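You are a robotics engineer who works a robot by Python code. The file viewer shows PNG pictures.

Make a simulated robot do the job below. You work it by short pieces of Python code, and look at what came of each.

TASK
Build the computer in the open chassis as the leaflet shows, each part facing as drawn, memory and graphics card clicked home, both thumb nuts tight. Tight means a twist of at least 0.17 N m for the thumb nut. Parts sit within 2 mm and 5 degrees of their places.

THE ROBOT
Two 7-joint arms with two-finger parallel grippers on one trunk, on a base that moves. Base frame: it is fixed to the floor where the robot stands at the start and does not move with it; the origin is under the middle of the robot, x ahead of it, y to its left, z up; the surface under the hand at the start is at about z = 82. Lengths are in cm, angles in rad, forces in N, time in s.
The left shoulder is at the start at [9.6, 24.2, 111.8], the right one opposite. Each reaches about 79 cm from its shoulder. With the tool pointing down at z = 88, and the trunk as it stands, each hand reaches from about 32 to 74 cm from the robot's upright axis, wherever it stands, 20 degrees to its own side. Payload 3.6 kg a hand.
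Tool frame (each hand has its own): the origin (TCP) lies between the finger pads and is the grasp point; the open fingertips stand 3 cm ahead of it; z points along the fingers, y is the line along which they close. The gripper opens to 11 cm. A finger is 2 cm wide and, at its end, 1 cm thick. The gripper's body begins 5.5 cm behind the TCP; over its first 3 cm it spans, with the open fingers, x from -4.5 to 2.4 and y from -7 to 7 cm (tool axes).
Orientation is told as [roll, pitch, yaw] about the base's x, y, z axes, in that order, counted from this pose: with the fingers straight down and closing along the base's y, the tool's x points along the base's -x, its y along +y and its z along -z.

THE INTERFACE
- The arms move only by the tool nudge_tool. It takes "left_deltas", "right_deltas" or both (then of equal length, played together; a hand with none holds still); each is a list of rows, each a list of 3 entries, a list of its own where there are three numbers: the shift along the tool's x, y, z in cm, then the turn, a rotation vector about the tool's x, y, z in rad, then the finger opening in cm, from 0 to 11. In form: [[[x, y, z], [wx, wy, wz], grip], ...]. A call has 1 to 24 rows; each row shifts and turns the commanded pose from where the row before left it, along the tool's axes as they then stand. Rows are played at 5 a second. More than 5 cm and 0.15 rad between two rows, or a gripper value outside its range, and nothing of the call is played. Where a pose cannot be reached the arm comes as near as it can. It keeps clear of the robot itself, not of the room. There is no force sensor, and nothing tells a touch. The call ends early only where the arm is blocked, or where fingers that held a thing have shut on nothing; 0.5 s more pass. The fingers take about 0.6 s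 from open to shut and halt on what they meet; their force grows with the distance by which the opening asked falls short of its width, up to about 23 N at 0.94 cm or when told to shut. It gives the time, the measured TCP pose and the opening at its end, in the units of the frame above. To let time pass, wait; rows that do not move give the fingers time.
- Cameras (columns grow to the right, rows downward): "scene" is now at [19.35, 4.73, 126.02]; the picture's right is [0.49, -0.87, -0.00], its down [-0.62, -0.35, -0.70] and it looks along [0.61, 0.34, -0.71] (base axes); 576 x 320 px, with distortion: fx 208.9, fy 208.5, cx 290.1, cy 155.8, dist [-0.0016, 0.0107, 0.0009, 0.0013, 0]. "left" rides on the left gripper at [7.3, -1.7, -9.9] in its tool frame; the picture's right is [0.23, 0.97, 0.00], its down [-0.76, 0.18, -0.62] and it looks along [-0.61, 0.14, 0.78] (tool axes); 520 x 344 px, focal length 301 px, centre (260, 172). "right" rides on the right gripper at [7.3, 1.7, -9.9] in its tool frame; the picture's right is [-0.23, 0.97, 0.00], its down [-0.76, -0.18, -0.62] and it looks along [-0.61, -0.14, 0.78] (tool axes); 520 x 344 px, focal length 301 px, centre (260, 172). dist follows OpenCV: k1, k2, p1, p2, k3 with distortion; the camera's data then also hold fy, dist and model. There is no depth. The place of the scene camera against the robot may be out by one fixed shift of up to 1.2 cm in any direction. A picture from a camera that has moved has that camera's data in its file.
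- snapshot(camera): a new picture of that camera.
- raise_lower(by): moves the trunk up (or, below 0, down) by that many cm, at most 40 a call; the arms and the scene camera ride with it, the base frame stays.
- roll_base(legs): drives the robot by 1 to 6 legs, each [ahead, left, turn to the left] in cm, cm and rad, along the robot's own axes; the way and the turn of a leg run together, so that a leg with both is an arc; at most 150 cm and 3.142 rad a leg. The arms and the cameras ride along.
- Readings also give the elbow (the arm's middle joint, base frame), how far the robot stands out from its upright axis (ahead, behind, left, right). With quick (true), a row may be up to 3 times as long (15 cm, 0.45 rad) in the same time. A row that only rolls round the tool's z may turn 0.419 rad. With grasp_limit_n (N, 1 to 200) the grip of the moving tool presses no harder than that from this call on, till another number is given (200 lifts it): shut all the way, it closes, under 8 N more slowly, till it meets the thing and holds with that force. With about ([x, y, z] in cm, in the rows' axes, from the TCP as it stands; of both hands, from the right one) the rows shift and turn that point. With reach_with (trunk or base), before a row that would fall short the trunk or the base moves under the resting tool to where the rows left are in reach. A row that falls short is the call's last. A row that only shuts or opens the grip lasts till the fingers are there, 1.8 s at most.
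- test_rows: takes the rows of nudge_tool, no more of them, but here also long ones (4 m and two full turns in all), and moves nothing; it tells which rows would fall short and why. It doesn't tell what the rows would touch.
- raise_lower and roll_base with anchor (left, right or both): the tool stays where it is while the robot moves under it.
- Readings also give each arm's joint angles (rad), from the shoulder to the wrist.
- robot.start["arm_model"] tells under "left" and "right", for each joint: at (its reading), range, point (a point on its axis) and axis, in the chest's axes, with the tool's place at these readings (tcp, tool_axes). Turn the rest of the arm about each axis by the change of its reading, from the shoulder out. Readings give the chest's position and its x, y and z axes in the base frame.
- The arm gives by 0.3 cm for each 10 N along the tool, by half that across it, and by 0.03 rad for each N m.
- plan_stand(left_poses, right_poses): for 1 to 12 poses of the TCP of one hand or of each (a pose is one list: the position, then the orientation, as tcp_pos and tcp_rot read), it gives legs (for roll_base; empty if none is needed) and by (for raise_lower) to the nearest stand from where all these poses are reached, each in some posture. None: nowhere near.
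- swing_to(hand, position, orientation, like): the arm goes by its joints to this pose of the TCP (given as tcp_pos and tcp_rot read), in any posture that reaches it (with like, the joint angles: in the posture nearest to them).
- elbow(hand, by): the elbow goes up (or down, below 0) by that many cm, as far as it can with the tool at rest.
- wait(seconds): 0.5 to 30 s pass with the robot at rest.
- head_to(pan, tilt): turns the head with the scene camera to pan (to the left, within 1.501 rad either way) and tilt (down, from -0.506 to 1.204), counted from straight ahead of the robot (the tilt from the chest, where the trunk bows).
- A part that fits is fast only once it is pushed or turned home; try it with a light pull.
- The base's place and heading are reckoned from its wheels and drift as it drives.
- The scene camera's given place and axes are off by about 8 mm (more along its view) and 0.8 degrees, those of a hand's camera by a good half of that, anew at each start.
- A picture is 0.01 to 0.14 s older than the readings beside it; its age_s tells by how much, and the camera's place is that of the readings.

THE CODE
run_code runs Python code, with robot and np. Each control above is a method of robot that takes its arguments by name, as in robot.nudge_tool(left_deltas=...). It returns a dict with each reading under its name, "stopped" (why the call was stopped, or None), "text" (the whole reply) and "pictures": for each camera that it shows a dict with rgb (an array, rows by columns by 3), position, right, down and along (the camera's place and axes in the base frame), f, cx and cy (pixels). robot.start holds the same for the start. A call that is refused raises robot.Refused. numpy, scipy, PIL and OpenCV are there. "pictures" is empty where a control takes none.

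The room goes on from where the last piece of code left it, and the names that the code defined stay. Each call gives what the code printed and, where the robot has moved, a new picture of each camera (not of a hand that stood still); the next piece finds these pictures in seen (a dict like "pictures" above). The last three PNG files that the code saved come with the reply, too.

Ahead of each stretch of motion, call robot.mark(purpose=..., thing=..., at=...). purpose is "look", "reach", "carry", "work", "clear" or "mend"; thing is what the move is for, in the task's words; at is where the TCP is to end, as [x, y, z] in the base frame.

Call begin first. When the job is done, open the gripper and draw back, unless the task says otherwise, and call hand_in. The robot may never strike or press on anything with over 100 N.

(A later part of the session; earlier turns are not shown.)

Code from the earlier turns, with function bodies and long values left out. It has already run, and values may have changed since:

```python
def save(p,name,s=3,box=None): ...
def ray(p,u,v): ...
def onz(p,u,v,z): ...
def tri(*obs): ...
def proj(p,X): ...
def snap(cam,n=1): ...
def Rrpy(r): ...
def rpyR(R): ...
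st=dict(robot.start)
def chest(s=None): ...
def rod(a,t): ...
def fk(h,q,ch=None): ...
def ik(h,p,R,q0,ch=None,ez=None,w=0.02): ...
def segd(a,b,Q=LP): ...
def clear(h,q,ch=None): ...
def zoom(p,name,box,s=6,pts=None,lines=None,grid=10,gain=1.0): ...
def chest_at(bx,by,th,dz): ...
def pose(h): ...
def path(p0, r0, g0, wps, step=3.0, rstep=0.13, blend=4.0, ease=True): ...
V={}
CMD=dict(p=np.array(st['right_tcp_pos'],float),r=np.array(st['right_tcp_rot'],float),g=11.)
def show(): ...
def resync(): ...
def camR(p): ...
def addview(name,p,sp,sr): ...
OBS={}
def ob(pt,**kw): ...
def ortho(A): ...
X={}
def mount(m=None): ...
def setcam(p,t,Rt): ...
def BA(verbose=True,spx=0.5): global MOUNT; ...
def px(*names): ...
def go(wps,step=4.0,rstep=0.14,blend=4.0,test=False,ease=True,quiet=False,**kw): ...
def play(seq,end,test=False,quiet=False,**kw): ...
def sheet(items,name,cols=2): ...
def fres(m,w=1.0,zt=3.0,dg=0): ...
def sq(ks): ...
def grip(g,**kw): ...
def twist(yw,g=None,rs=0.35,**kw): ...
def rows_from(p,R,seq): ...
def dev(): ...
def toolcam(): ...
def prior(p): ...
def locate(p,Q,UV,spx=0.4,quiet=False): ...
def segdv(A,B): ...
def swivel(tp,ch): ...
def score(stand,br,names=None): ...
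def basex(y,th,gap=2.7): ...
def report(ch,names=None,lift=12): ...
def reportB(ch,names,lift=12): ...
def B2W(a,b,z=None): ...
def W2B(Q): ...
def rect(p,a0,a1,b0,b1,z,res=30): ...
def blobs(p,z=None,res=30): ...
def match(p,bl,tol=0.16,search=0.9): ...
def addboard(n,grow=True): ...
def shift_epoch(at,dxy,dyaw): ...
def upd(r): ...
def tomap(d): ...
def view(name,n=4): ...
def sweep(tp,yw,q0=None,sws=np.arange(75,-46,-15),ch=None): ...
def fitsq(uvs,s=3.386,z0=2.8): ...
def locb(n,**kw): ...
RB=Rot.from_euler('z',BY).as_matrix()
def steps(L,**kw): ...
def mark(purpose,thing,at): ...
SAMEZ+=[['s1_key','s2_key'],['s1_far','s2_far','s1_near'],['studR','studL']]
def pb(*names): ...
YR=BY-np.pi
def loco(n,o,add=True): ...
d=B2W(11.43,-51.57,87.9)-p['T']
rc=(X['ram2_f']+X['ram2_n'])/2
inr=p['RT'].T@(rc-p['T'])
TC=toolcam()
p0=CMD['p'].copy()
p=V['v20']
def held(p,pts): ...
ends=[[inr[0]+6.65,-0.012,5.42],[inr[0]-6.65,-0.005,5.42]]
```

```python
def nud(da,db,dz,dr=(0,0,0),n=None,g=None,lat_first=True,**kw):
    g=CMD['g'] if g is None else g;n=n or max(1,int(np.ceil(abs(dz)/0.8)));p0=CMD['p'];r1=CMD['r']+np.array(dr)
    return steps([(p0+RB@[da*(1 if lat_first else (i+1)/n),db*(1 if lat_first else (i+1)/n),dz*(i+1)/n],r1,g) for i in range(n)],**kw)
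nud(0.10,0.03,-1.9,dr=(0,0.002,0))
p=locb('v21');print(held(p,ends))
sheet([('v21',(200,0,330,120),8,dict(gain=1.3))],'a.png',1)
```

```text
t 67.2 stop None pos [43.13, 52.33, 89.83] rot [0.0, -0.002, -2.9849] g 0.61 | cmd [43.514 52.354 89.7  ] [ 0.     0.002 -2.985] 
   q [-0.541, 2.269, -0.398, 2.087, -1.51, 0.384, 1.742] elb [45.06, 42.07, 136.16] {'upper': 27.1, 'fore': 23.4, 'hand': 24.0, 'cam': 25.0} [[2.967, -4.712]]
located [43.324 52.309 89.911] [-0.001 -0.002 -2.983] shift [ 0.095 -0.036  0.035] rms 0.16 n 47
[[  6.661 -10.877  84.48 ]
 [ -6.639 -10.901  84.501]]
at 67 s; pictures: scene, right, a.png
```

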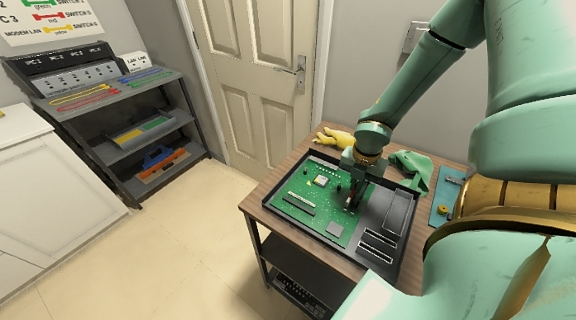

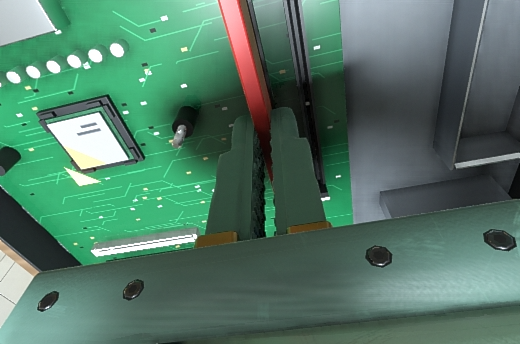

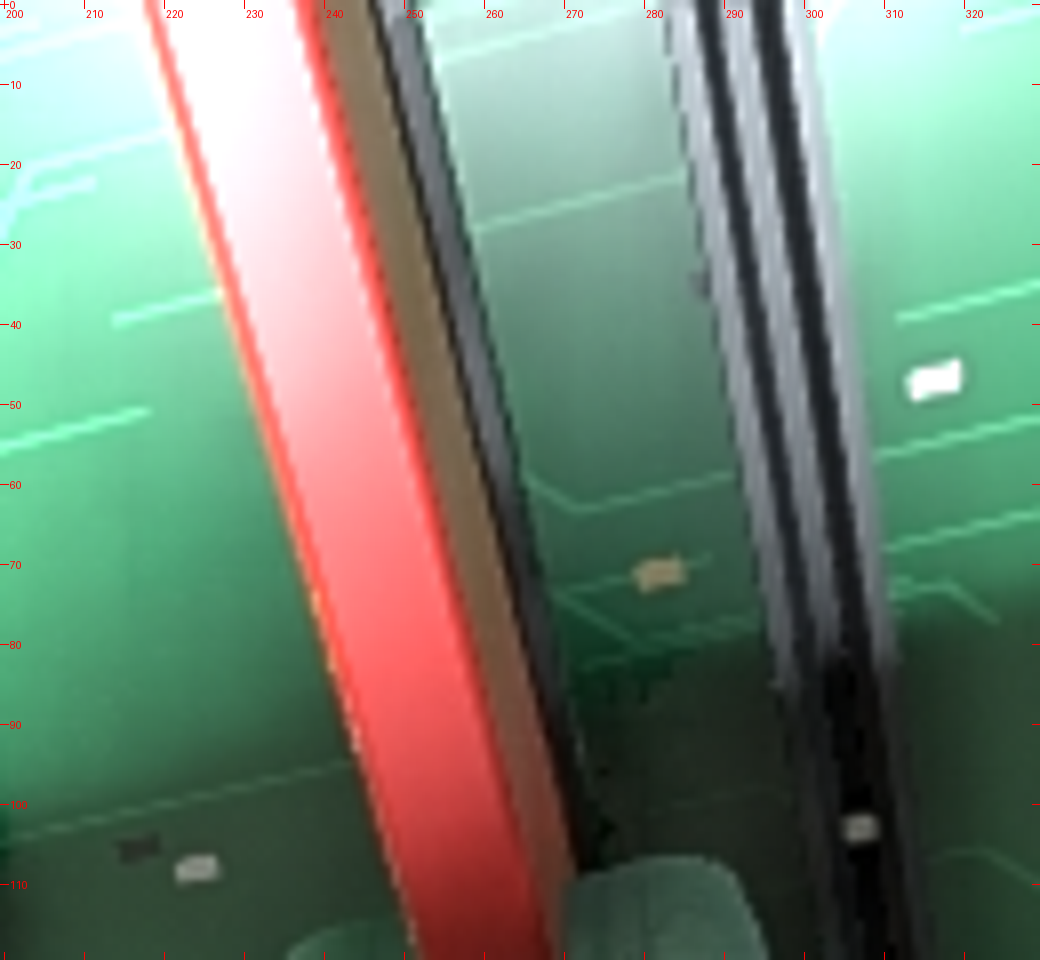

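```python
def chk(n,pts=None):
    p=locb(n,quiet=True);print('   >>',n,'T',W2B(p['T']),'cmd',W2B(CMD['p']),'lag z %.2f'%(p['T'][2]-CMD['p'][2]),'rpy',rpyR(p['RT']),'g',st['right_gripper_width'],'\n     ',held(p,ends if pts is None else pts).round(2).tolist());return p
nud(0.06,-0.06,-0.7,n=3,quiet=True);p=chk('v22')
nud(0,0,-0.35,quiet=True);p=chk('v23')
sheet([('v22',(200,0,330,120),6,dict(gain=1.3)),('v23',(200,0,330,120),6,dict(gain=1.3))],'a.png',2)
```

```text
>> v22 T [  0.052 -10.938  89.527] cmd [  0.315 -10.95   89.   ] lag z 0.53 rpy [-0.002  0.    -2.983] g 0.61 
      [[6.66, -10.9, 84.11], [-6.64, -10.94, 84.11]]
   >> v23 T [  0.056 -10.945  89.178] cmd [  0.315 -10.95   88.65 ] lag z 0.53 rpy [ 0.001  0.001 -2.983] g 0.61 
      [[6.67, -10.93, 83.76], [-6.63, -10.96, 83.75]]
at 69 s; pictures: scene, right, a.png
```

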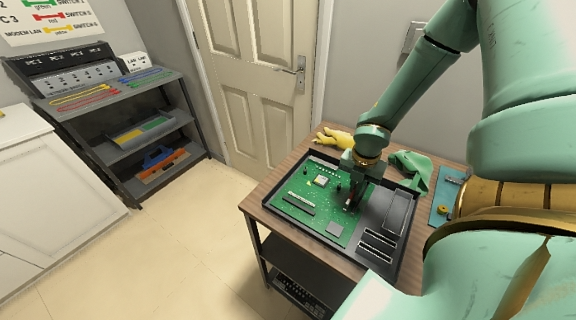

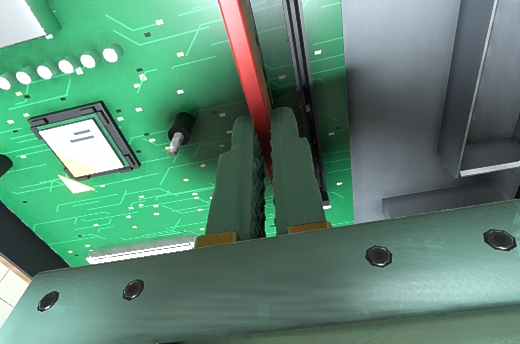

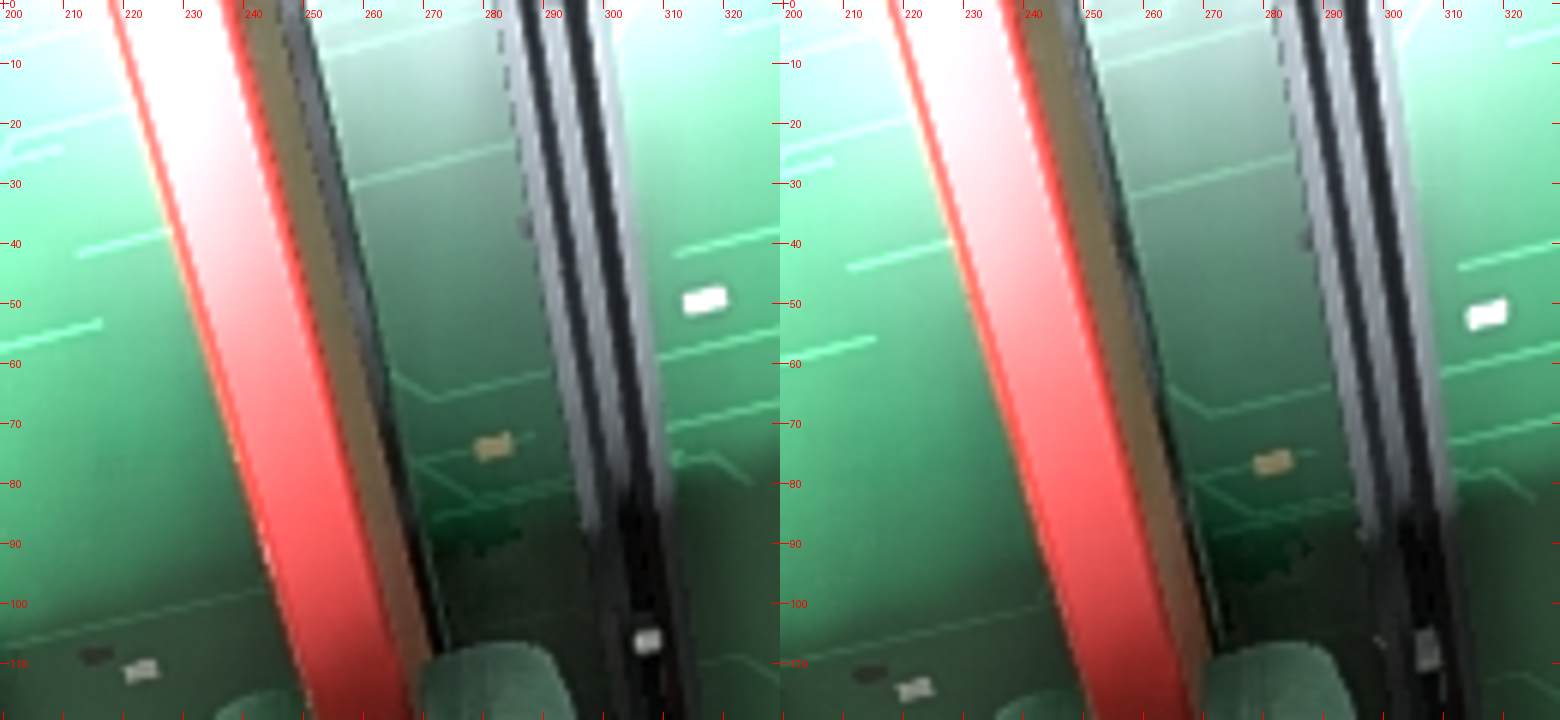

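```python
def rededge(p,rows=range(50,100)):
    I=p['rgb'];s=(I[...,0]-I[...,1])/(I[...,0]+I[...,1]+1);o=[]
    for v in rows:
        r=s[v,205:262];i=np.argmax(r>0);o.append(205+i-r[i]/(r[i]-r[i-1]))
    return round(float(np.mean(o)),2)
print([rededge(V[n]) for n in('v20','v21','v22','v23')])
try: nud(0,0,-0.55,quiet=True)
except RuntimeError as e: print(e)
p=chk('v24');print(rededge(p))
```

```text
[237.93, 237.6, 237.6, 237.53]
   >> v24 T [  0.109 -10.936  88.829] cmd [  0.315 -10.95   88.1  ] lag z 0.73 rpy [ 0.002  0.004 -2.984] g 0.61 
      [[6.74, -10.93, 83.44], [-6.56, -10.94, 83.38]]
237.06
at 69 s; pictures: scene, right
```

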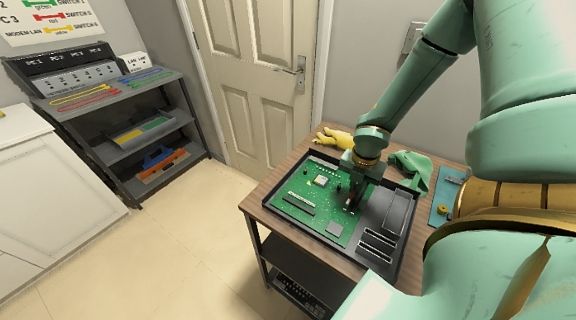

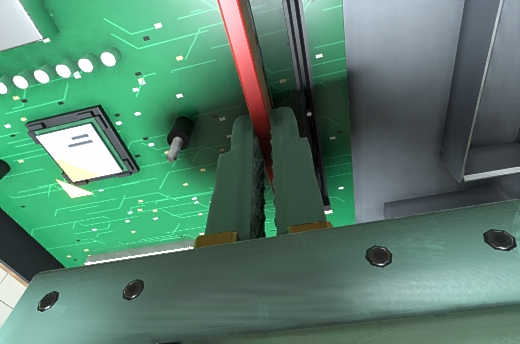

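```python
def edge_pred(z,y=-0.35):
    uv=proj(TC,[[6,y,z],[1,y,z]]);return np.interp(74.5,uv[:,1],uv[:,0])
print(edge_pred(1.89),edge_pred(1.39))
try: nud(0,0,-0.4,quiet=True)
except RuntimeError as e: print(e)
p=chk('v25');print(rededge(p))
sheet([(n,(225,0,275,120),8,dict(gain=1.3)) for n in('v22','v23','v24','v25')],'a.png',4)
```

```text
239.44925204217023 237.29757819830579
   >> v25 T [  0.122 -10.942  88.455] cmd [  0.315 -10.95   87.7  ] lag z 0.75 rpy [ 0.002  0.003 -2.983] g 0.61 
      [[6.75, -10.93, 83.06], [-6.55, -10.96, 83.01]]
235.48
at 70 s; pictures: scene, right, a.png
```

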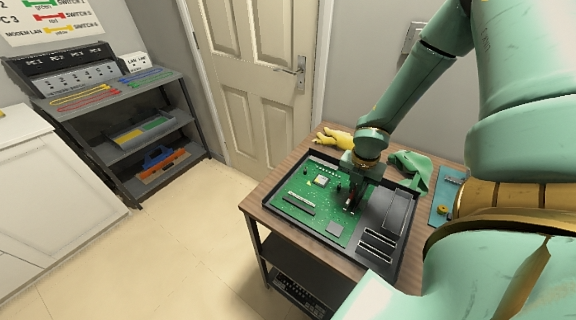

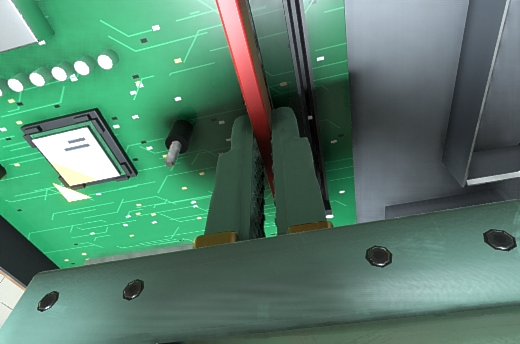

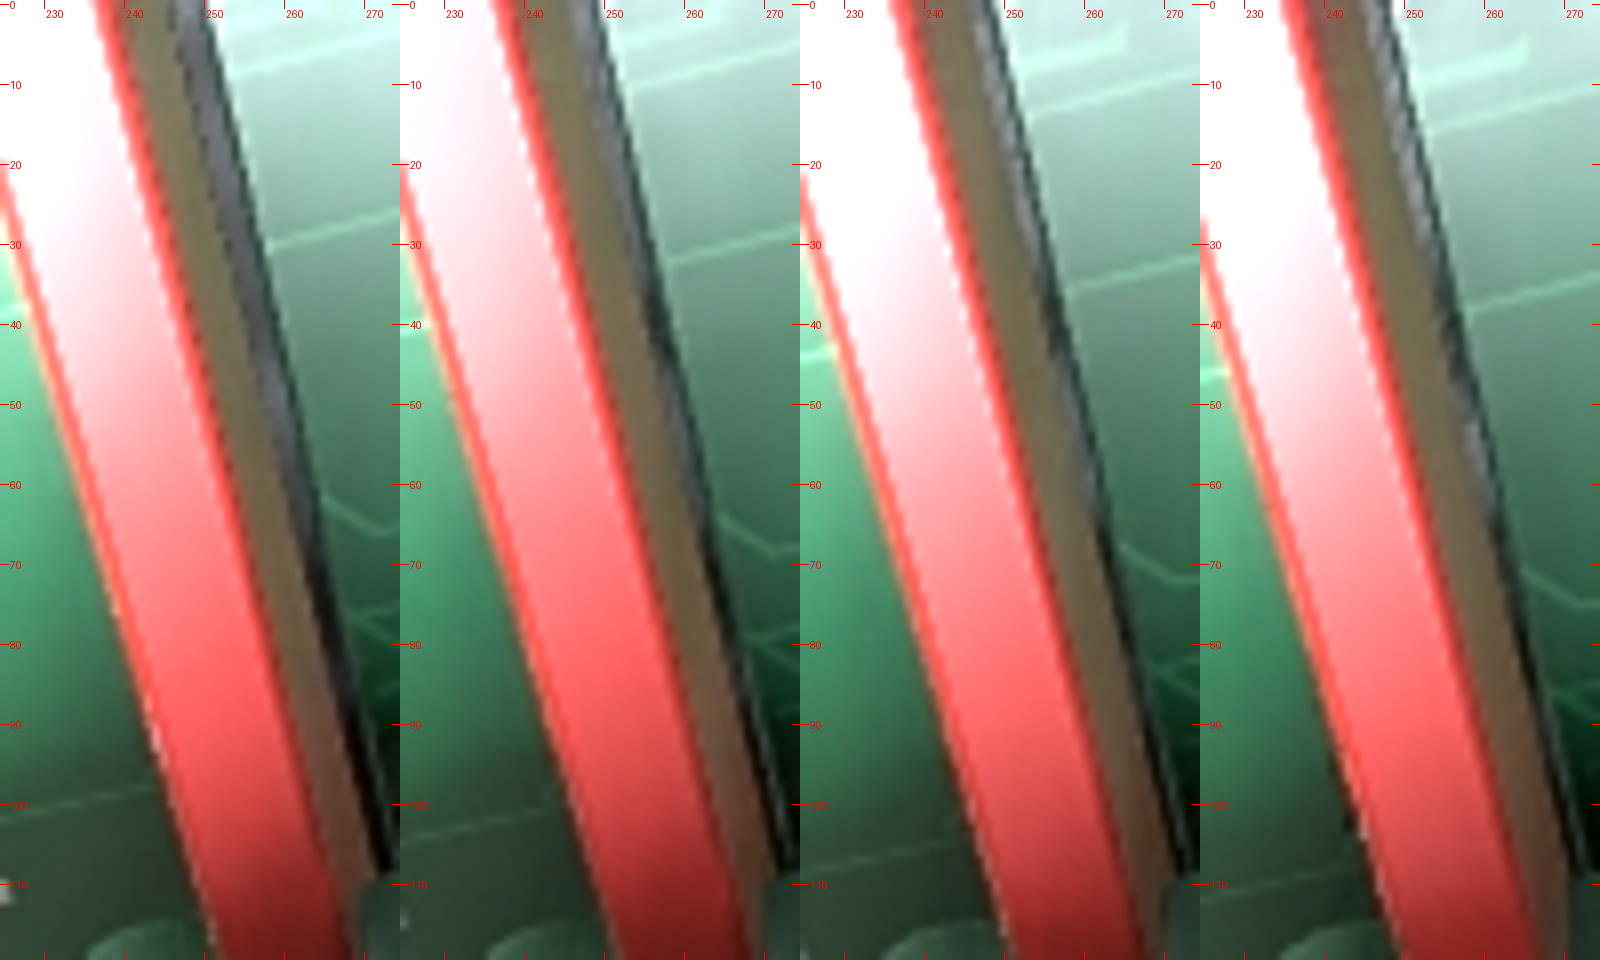

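```python
def ramtop(p,ref=237.6,z0=1.89): return round(p['T'][2]-z0+(ref-rededge(p))/4.3,2)
mark('work','memory stick',CMD['p']+[0,0,1.5])
p0=CMD['p'].copy();r0=CMD['r'].copy()
steps([(p0+RB@[-0.1,0,0.7],r0,0),(p0+RB@[-0.1,0,0.8],r0,0),(p0+RB@[-0.1,0,1.1],r0,0),(p0+RB@[-0.1,0,1.5],r0,0)],grasp_limit_n=7,quiet=True)
p=chk('v26');print([ramtop(V[n]) for n in('v21','v22','v23','v24','v25','v26')])
```

```text
>> v26 T [  0.213 -10.943  88.983] cmd [  0.215 -10.95   89.2  ] lag z -0.22 rpy [ 0.003  0.002 -2.983] g 0.68 
      [[6.84, -10.94, 83.58], [-6.46, -10.96, 83.55]]
[np.float64(88.02), np.float64(87.64), np.float64(87.3), np.float64(87.06), np.float64(87.06), np.float64(87.09)]
at 71 s; pictures: scene, right
```

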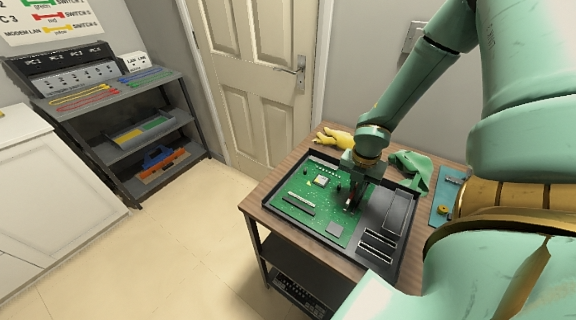

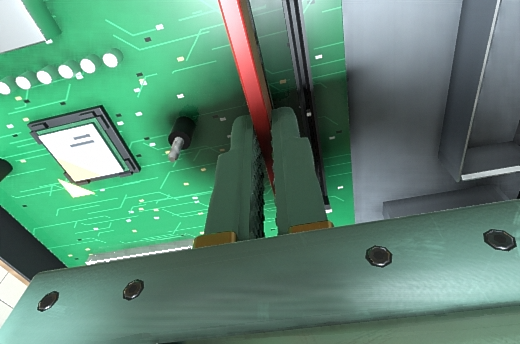

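```python
mark('reach','second memory stick',B2W(11.41,-56.05,88))
p0=CMD['p'].copy()
steps([(p0,CMD['r'],2.3)],grasp_limit_n=200,quiet=True)
tp=B2W(11.41-0.1,-56.05-0.1,90.3)
go([(p0+[0,0,9],YR,2.3),([58,36,100],YR,2.3),(tp+[0.5,2,9],YR,2.3),(tp+[0,0,3.5],YR,2.3)],blend=5)
view('v27')
if clear('right',st['right_joint angles'])['fore']>11.5:
    go([(tp,YR,2.3)],step=2);view('v28')
    sheet([('v27',(130,0,520,230),4,dict(gain=1.6,pts=[X[k] for k in X if k[:4] in('ram1','rh1_') or k[:2] in('h1','h2','d1','d2','nu')]))],'b.png',1)
    zoom(V['v28'],'a.png',(100,0,520,260),4,grid=10,gain=1.6,pts=[X[k] for k in X if k[:4] in('ram1','rh1_') or k[:2] in('h1','h2','d1','d2','nu')])
```

```text
t 76.1 stop None pos [61.44, 9.26, 93.73] rot [0.0, 0.004, -2.9849] g 2.29 | cmd [61.51   9.379 93.8  ] [ 0.     0.    -2.985] 
   q [1.079, 2.384, -2.178, 1.485, -0.974, 0.834, -0.326] elb [40.73, 10.13, 133.11] {'upper': 26.2, 'fore': 13.8, 'hand': 13.3, 'cam': 20.9} [[4.538, -2.793]]
t 77.0 stop None pos [61.38, 9.3, 90.28] rot [0.0, 0.004, -2.9869] g 2.29 | cmd [61.51   9.379 90.3  ] [ 0.     0.    -2.985] 
   q [1.169, 2.323, -2.276, 1.436, -0.965, 0.771, -0.307] elb [41.75, 10.13, 130.41] {'upper': 24.1, 'fore': 11.9, 'hand': 13.3, 'cam': 21.7} [[4.538, -2.793]]
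at 77 s; pictures: scene, right, b.png, a.png
```

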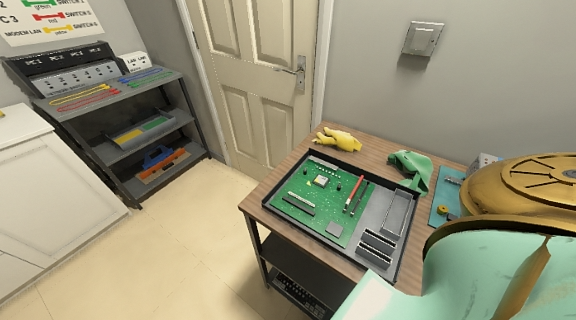

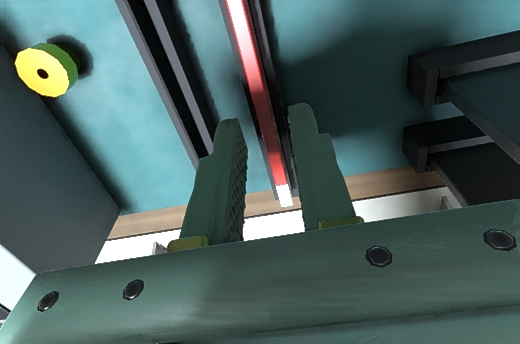

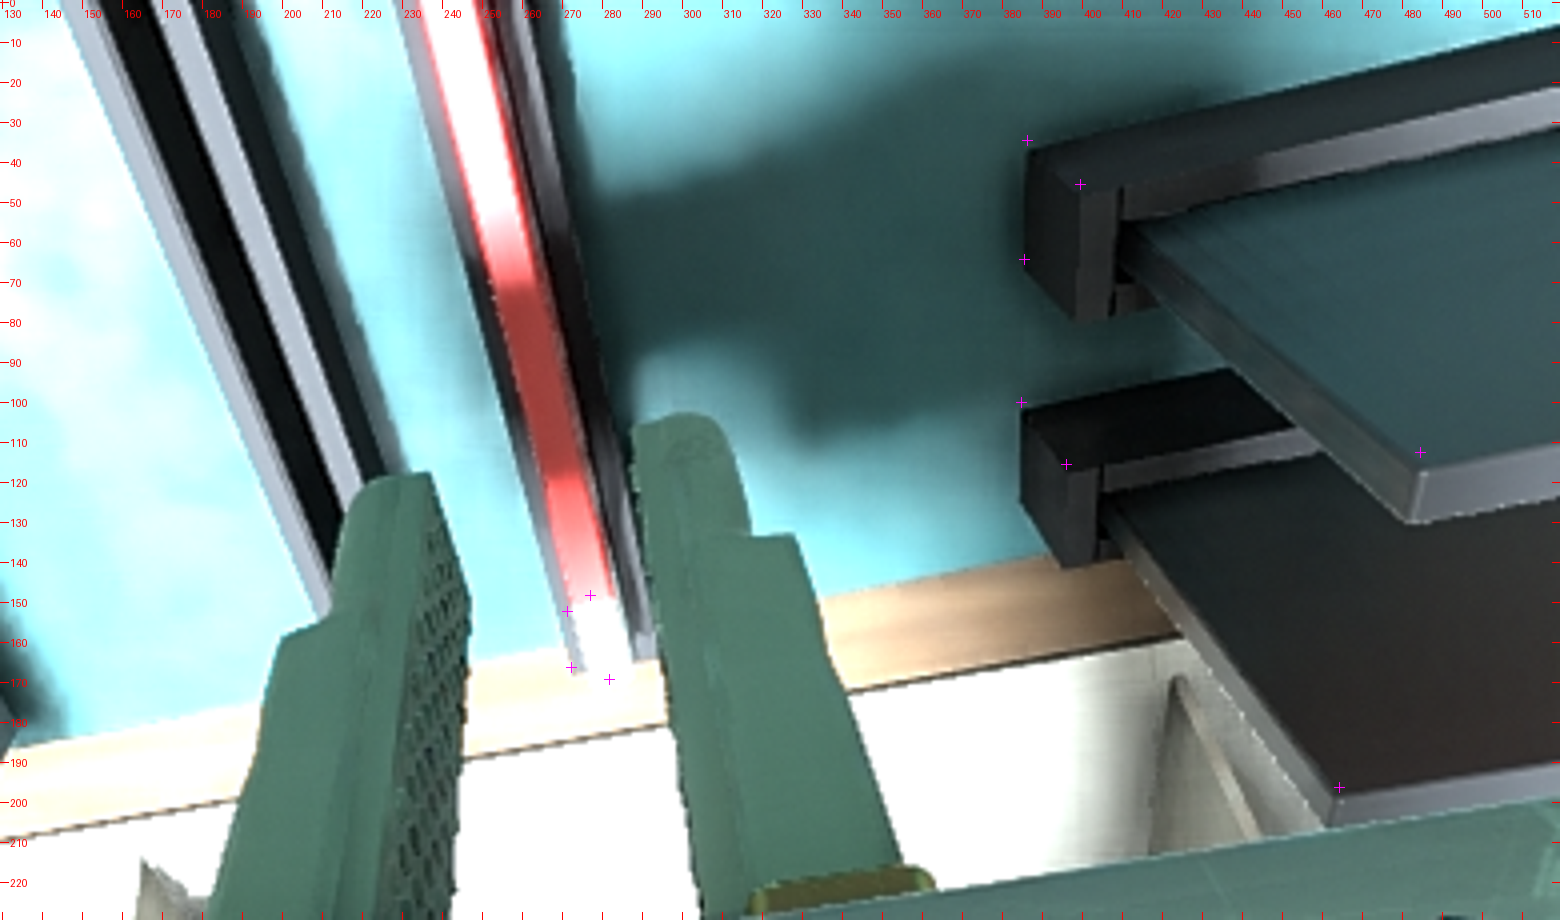

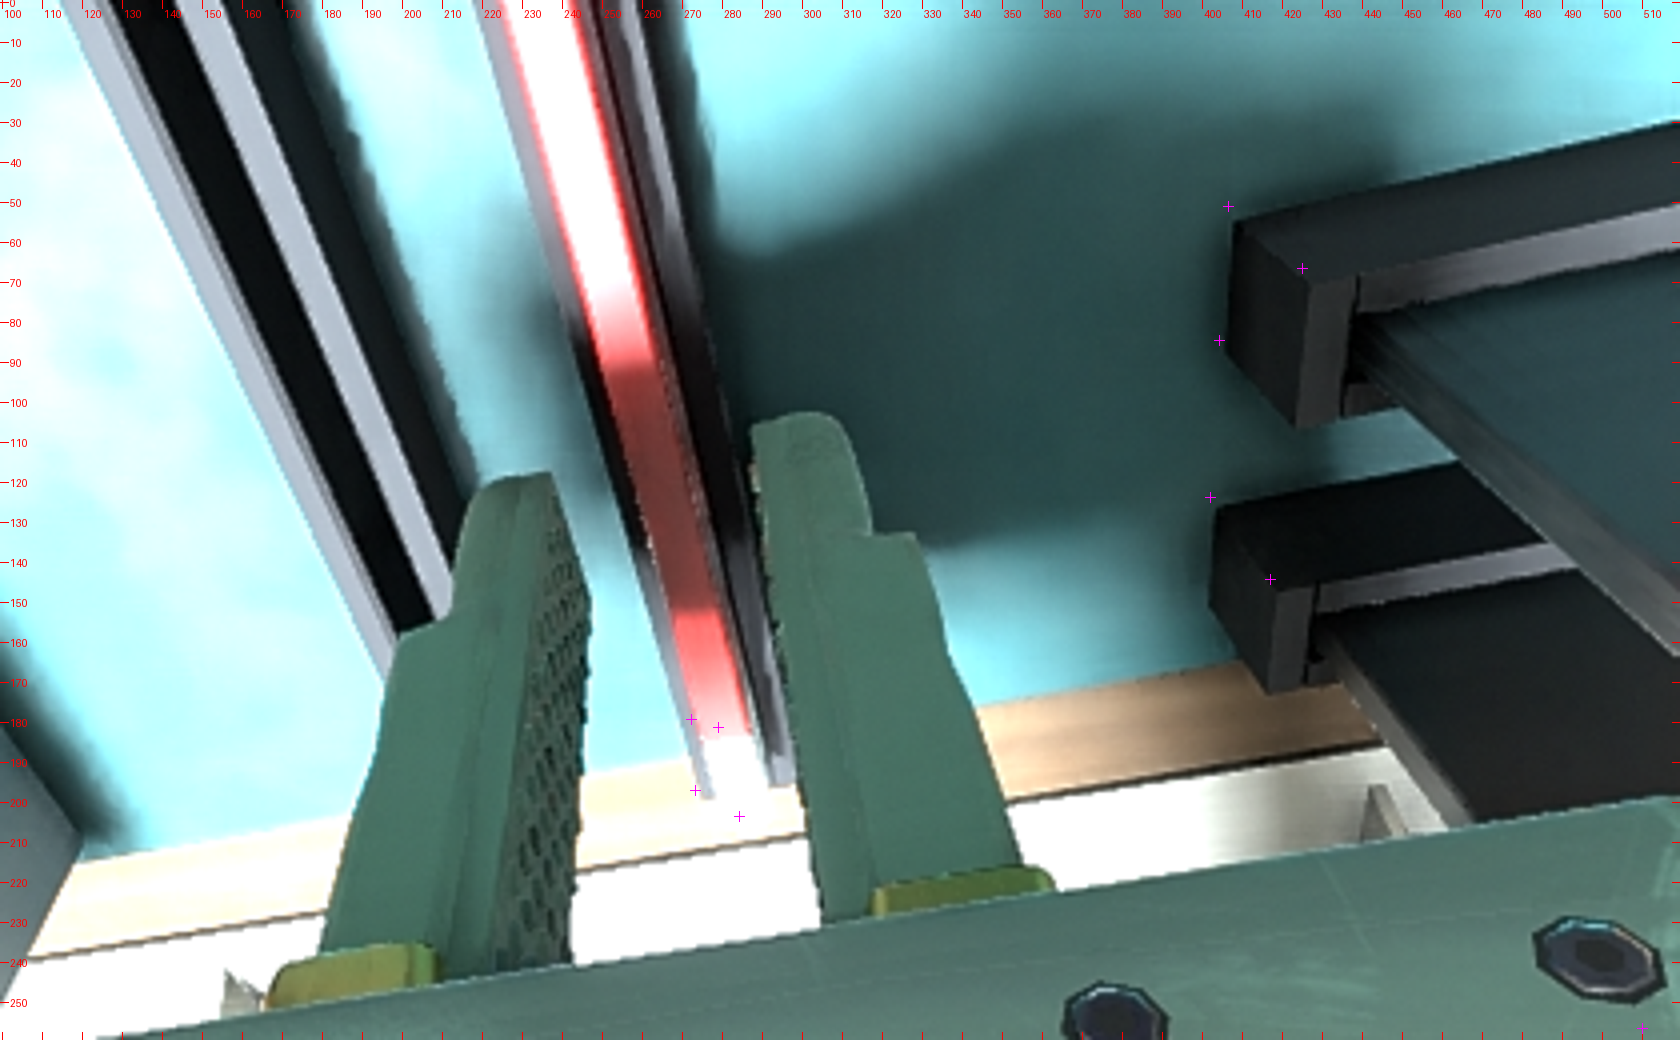

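```python
loco('v27',dict(h2_b=(386.3,37.3),h2_a=(385.7,66.7),h2_c=(399.7,48.5),h1_b=(384.7,102),h1_c=(396,117.7),ram1_w=(277.5,150),rh1_d=(272.3,168)));V['v27']['sig']=(0.15,0.003)
p=loco('v28',dict(h2_b=(408,54.5),h2_a=(406,87.7),h2_c=(426.7,70),h1_b=(403.3,126.5),h1_c=(418.7,147),ram1_w=(281,183.6),rh1_d=(275,199.3),nutB=(43,73)));p['sig']=(0.15,0.003)
d=B2W(11.44,-56.05,87.95)-p['T'];print(d)
go([(CMD['p']+d,YR,2.3)],step=1.3)
grip(0)
p=view('v29')
zoom(p,'a.png',(100,0,520,260),4,grid=10,gain=2,pts=[X[k] for k in X if k[:4] in('ram1','rh1_') or k[:2] in('h1','h2','d1','d2','nu')])
zoom(p,'b.png',(0,50,100,140),8,pts=[X['nutB']])
```

```text
located [61.572  9.342 93.758] [ 0.     0.004 -2.984] shift [ 0.138  0.016 -0.018] rms 0.14 n 7
in board frame [ 11.365 -56.196  93.758] cmd [ 11.31 -56.15  90.3 ]
located [61.601  9.4   90.199] [-0.001  0.004 -2.985] shift [ 0.179  0.112 -0.005] rms 0.17 n 8
in board frame [ 11.403 -56.143  90.199] cmd [ 11.31 -56.15  90.3 ]
[ 0.022  0.098 -2.249]
t 77.9 stop None pos [61.42, 9.54, 88.04] rot [0.0, 0.004, -2.9849] g 2.29 | cmd [61.532  9.477 88.051] [ 0.     0.    -2.985] 
   q [1.241, 2.3, -2.328, 1.408, -0.997, 0.752, -0.281] elb [42.24, 10.39, 128.89] {'upper': 22.5, 'fore': 10.7, 'hand': 13.3, 'cam': 22.5} [[4.363, -2.793]]
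t 78.4 stop None pos [61.43, 9.5, 88.04] rot [0.002, 0.004, -2.9849] g 0.61 | cmd [61.532  9.477 88.051] [ 0.     0.    -2.985] 
   q [1.241, 2.3, -2.33, 1.408, -0.997, 0.75, -0.279] elb [42.24, 10.39, 128.89] {'upper': 22.4, 'fore': 10.6, 'hand': 13.3, 'cam': 22.5} [[4.363, -2.793]]
at 78 s; pictures: scene, right, a.png, b.png
```

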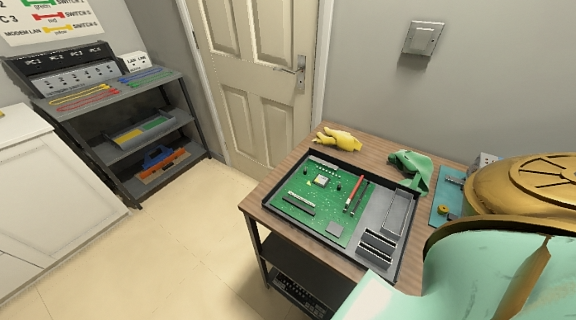

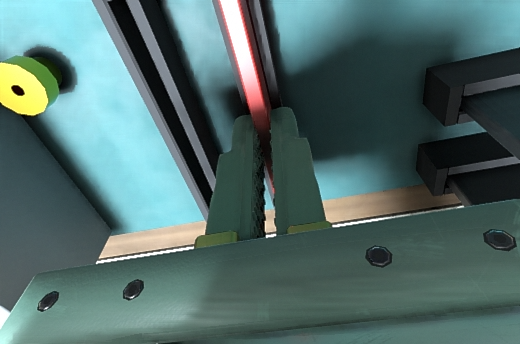

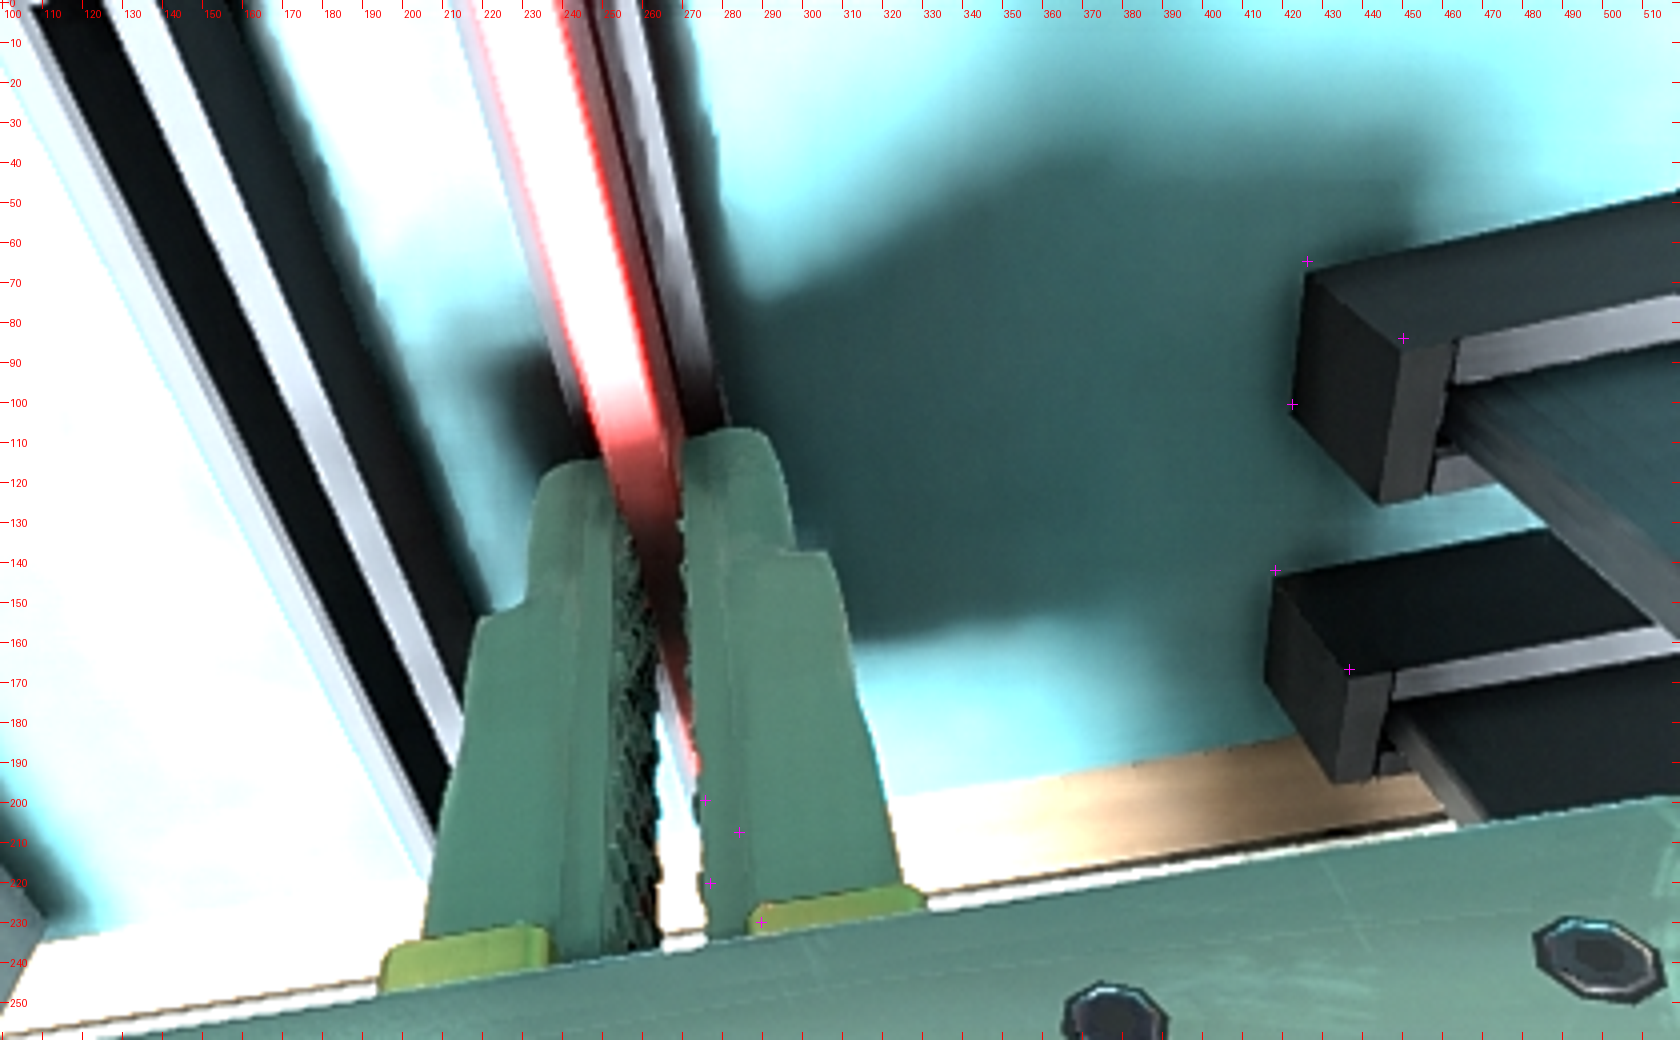

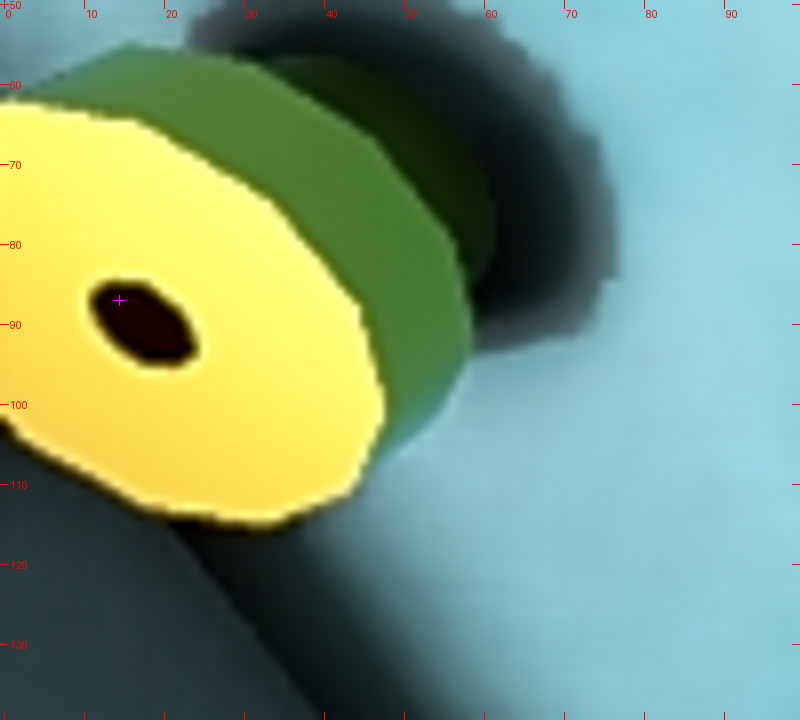

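```python
p=loco('v29',dict(h2_b=(426,67.3),h2_a=(422,103),h2_c=(450,87),h1_b=(418,144),h1_c=(436.5,169),nutB=(17.4,90)));p['sig']=(0.15,0.003)
rc=W2B((X['ram1_f']+X['ram1_n'])/2);inr=p['RT'].T@(B2W(*rc)-p['T']);print(rc,inr)
ends=[p['RT'].T@(B2W(rc[0]+s*6.65,rc[1],82.56)-p['T']) for s in(1,-1)];ends=np.array(ends);ends[:,1]=[-0.012,-0.005];print(ends)
mark('carry','second memory stick',B2W(0.1,-13.14,89))
p0=CMD['p'].copy()
go([(p0+[0,0,3],YR,0)],step=1.5,quiet=True)
tp=B2W(0.10-inr[0]+0.14,-13.12,91.3)
go([(p0+[0,0,12],YR,0),([57,35,100],YR,0),(tp+[0,0,7],YR,0),(tp,[0,0.004,YR],0)],blend=4.5)
p=chk('v30');print(rededge(p))
zoom(p,'a.png',(100,0,520,260),4,grid=10,gain=1.5,pts=[X[k] for k in X if k[:2] in('s1','s2','st')])
```

```text
located [61.583  9.499 88.047] [ 0.002  0.004 -2.985] shift [0.146 0.028 0.02 ] rms 0.17 n 6
in board frame [ 11.401 -56.043  88.047] cmd [ 11.347 -56.057  88.051]
[ 11.408 -56.052  86.128] [-0.     0.005  1.918]
[[ 6.636 -0.012  5.512]
 [-6.664 -0.005  5.461]]
t 83.0 stop None pos [43.86, 50.19, 91.23] rot [0.0, 0.004, -2.9849] g 0.61 | cmd [43.849 50.149 91.3  ] [ 0.     0.004 -2.985] 
   q [-0.511, 2.377, -0.534, 2.147, -1.323, 0.225, 1.648] elb [42.92, 43.26, 138.34] {'upper': 28.2, 'fore': 22.0, 'hand': 21.8, 'cam': 22.8} [[3.316, -4.712]]
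   >> v30 T [  0.32  -13.16   91.285] cmd [  0.24 -13.12  91.3 ] lag z -0.02 rpy [-0.     0.002 -2.985] g 0.61 
      [[6.97, -13.15, 85.79], [-6.33, -13.15, 85.81]]
203.68
at 83 s; pictures: scene, right, a.png
```

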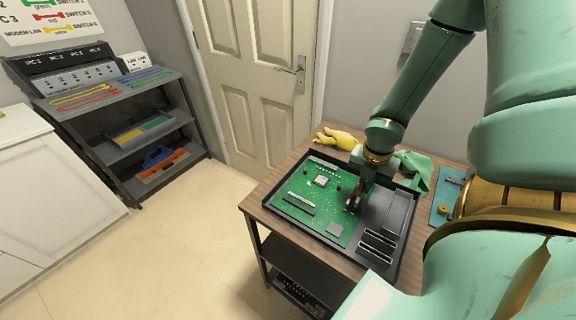

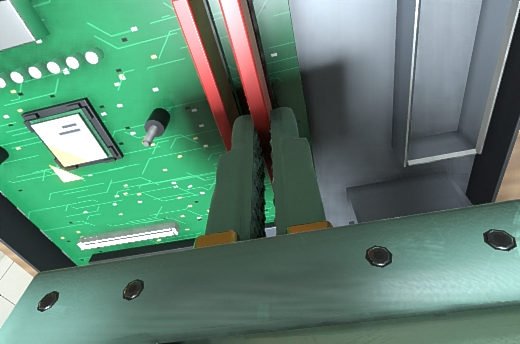

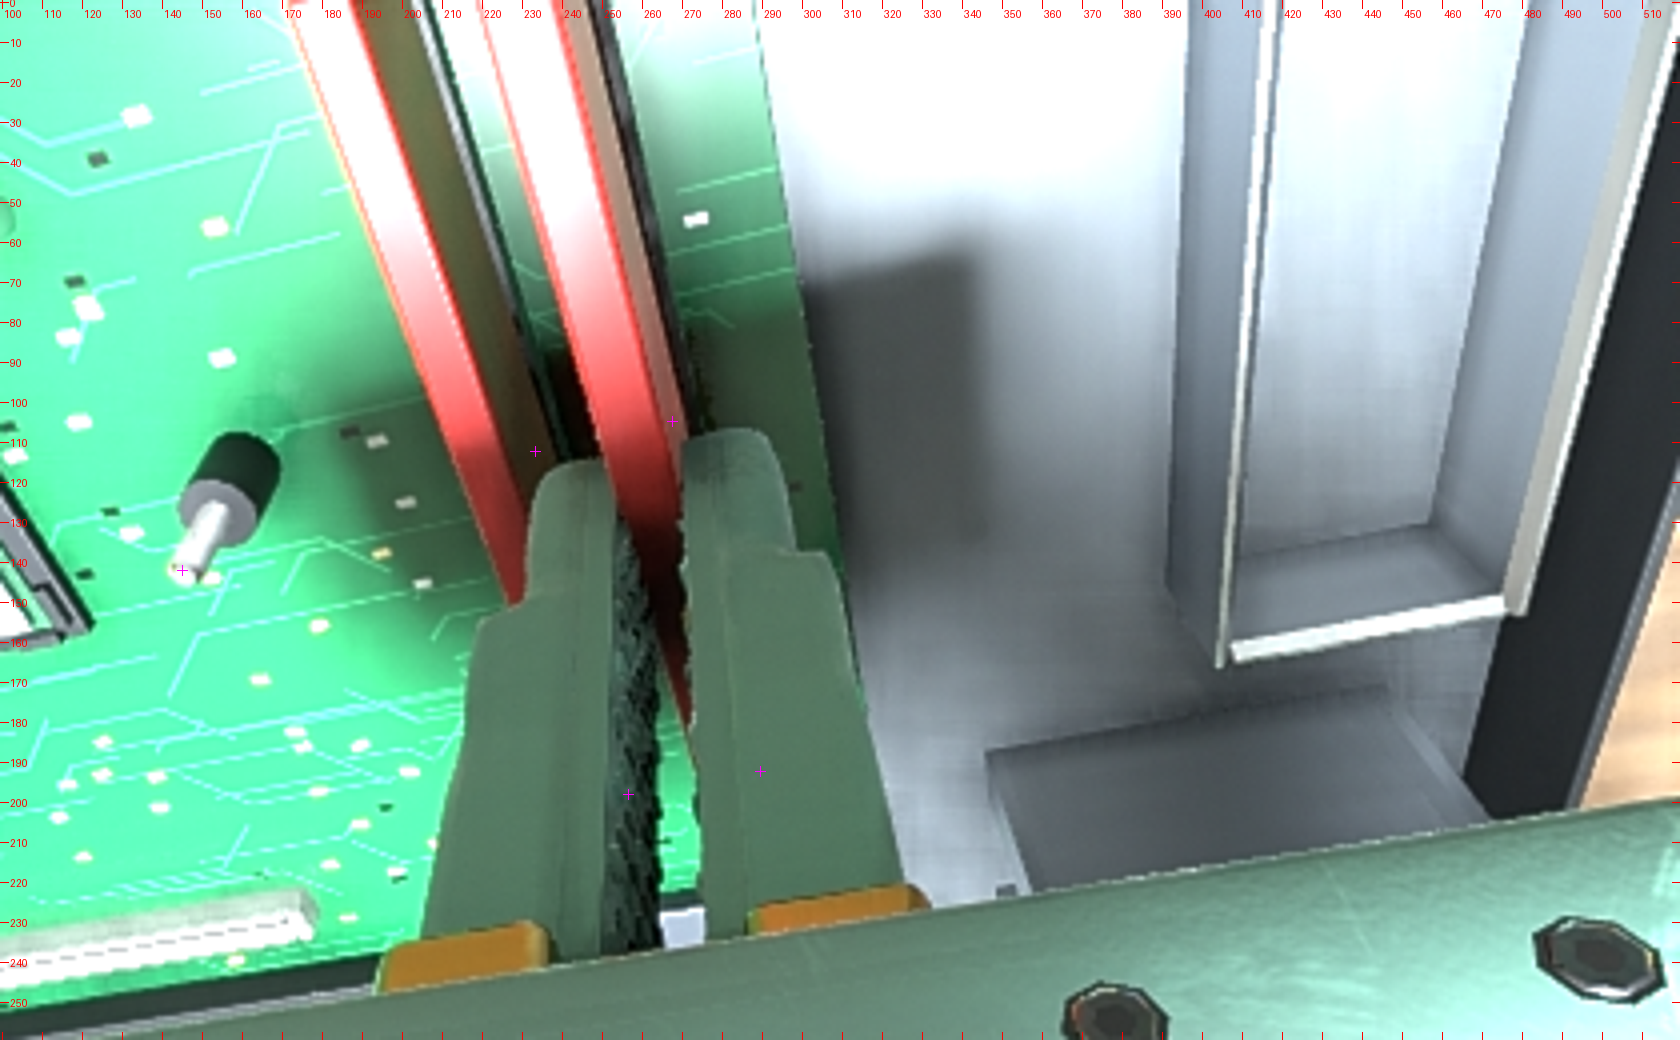

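```python
def rededge(p,rows=range(50,100)):
    I=p['rgb'];s=(I[...,0]-I[...,1])/(I[...,0]+I[...,1]+1);o=[]
    for v in rows:
        u=int(245+(v-74.5)*0.29)
        ref=I[v,u-3:u,0].mean();r=I[v,:,0]
        while r[u]>0.6*ref and u>200:u-=1
        o.append(u+(0.6*ref-r[u])/(r[u+1]-r[u]+1e-9))
    return round(float(np.mean(o)),2)
print([rededge(V[n]) for n in('v21','v22','v24','v25','v26','v29','v30')])
addboard('v30')
nud(-0.19,0.02,-0.4,n=2,quiet=True);p=chk('v31')
e=np.array([0.10,-13.14])-held(p,ends).mean(0)[:2];print(e)
if np.abs(e).max()<0.13:
    nud(e[0],e[1],-1.0,n=3,quiet=True);p=chk('v32');print(rededge(p))
```

```text
[238.49, 238.41, 237.87, 236.21, 238.43, 238.88, 239.08]
v30 69 matched 56
   >> v31 T [  0.021 -13.072  90.835] cmd [  0.05 -13.1   90.9 ] lag z -0.07 rpy [ 0.002  0.003 -2.985] g 0.61 
      [[6.67, -13.07, 85.34], [-6.63, -13.07, 85.36]]
[ 0.078 -0.068]
   >> v32 T [  0.061 -13.172  90.088] cmd [  0.128 -13.168  89.9  ] lag z 0.19 rpy [ 0.001  0.005 -2.985] g 0.61 
      [[6.72, -13.17, 84.61], [-6.58, -13.17, 84.59]]
239.04
at 84 s; pictures: scene, right
```

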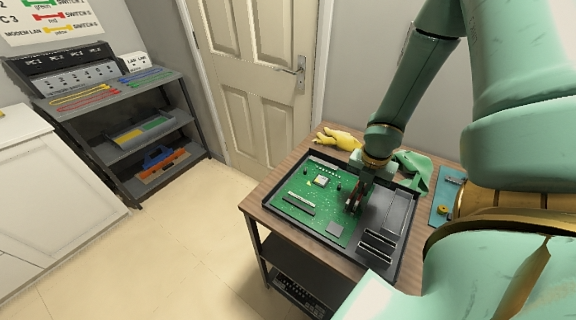

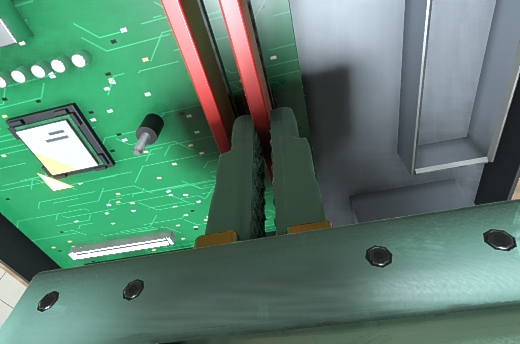

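```python
mark('work','second memory stick',B2W(0.1,-13.14,88.9))
nud(0.04,0.03,-0.9,n=3,quiet=True);p=chk('v33');print(ramtop(p,239.04,1.92))
if abs(rpyR(p['RT'])[:2]).max()<0.012:
    try:nud(0,0,-1.15,n=4,quiet=True)
    except RuntimeError as e:print(e)
    p=chk('v34');print(ramtop(p,239.04,1.92))
```

```text
>> v33 T [  0.051 -13.08   89.505] cmd [  0.168 -13.138  89.   ] lag z 0.51 rpy [ 0.002  0.008 -2.984] g 0.61 
      [[6.73, -13.08, 84.04], [-6.57, -13.09, 83.99]]
87.57
   >> v34 T [  0.025 -13.095  88.502] cmd [  0.168 -13.138  87.85 ] lag z 0.65 rpy [ 0.     0.007 -2.983] g 0.65 
      [[6.7, -13.07, 83.04], [-6.6, -13.1, 82.99]]
87.58
at 86 s; pictures: scene, right
```

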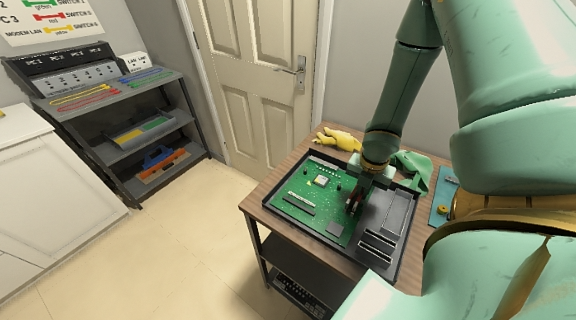

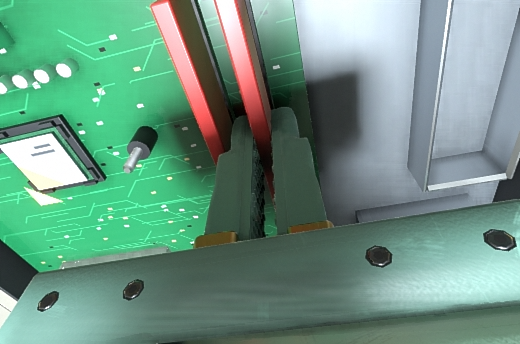

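```python
show()
S6=tomap(snap('scene',8))
sheet([('v33',(130,0,290,170),5,dict(gain=1.4)),('v34',(130,0,290,170),5,dict(gain=1.4))],'a.png')
zoom(S6,'b.png',(325,170,385,225),16,gain=1.8)
sheet([('v16',(278,90,325,130),16,dict(gain=2)),('v20',(285,75,320,105),16,dict(gain=3)),('v21',(290,88,325,118),16,dict(gain=3)),('v22',(290,90,325,120),16,dict(gain=3))],'c.png')
```

```text
t 86.3 stop None pos [43.49, 50.13, 88.49] rot [0.002, 0.007, -2.9849] g 0.65 | cmd [43.78 50.12 87.85] [ 0.     0.004 -2.985] 
   q [-0.721, 2.457, -0.494, 2.107, -1.323, 0.028, 1.817] elb [41.36, 47.68, 136.29] {'upper': 28.6, 'fore': 21.7, 'hand': 21.7, 'cam': 23.4} [[5.236, -6.283]]
at 86 s; pictures: a.png, b.png, c.png
```

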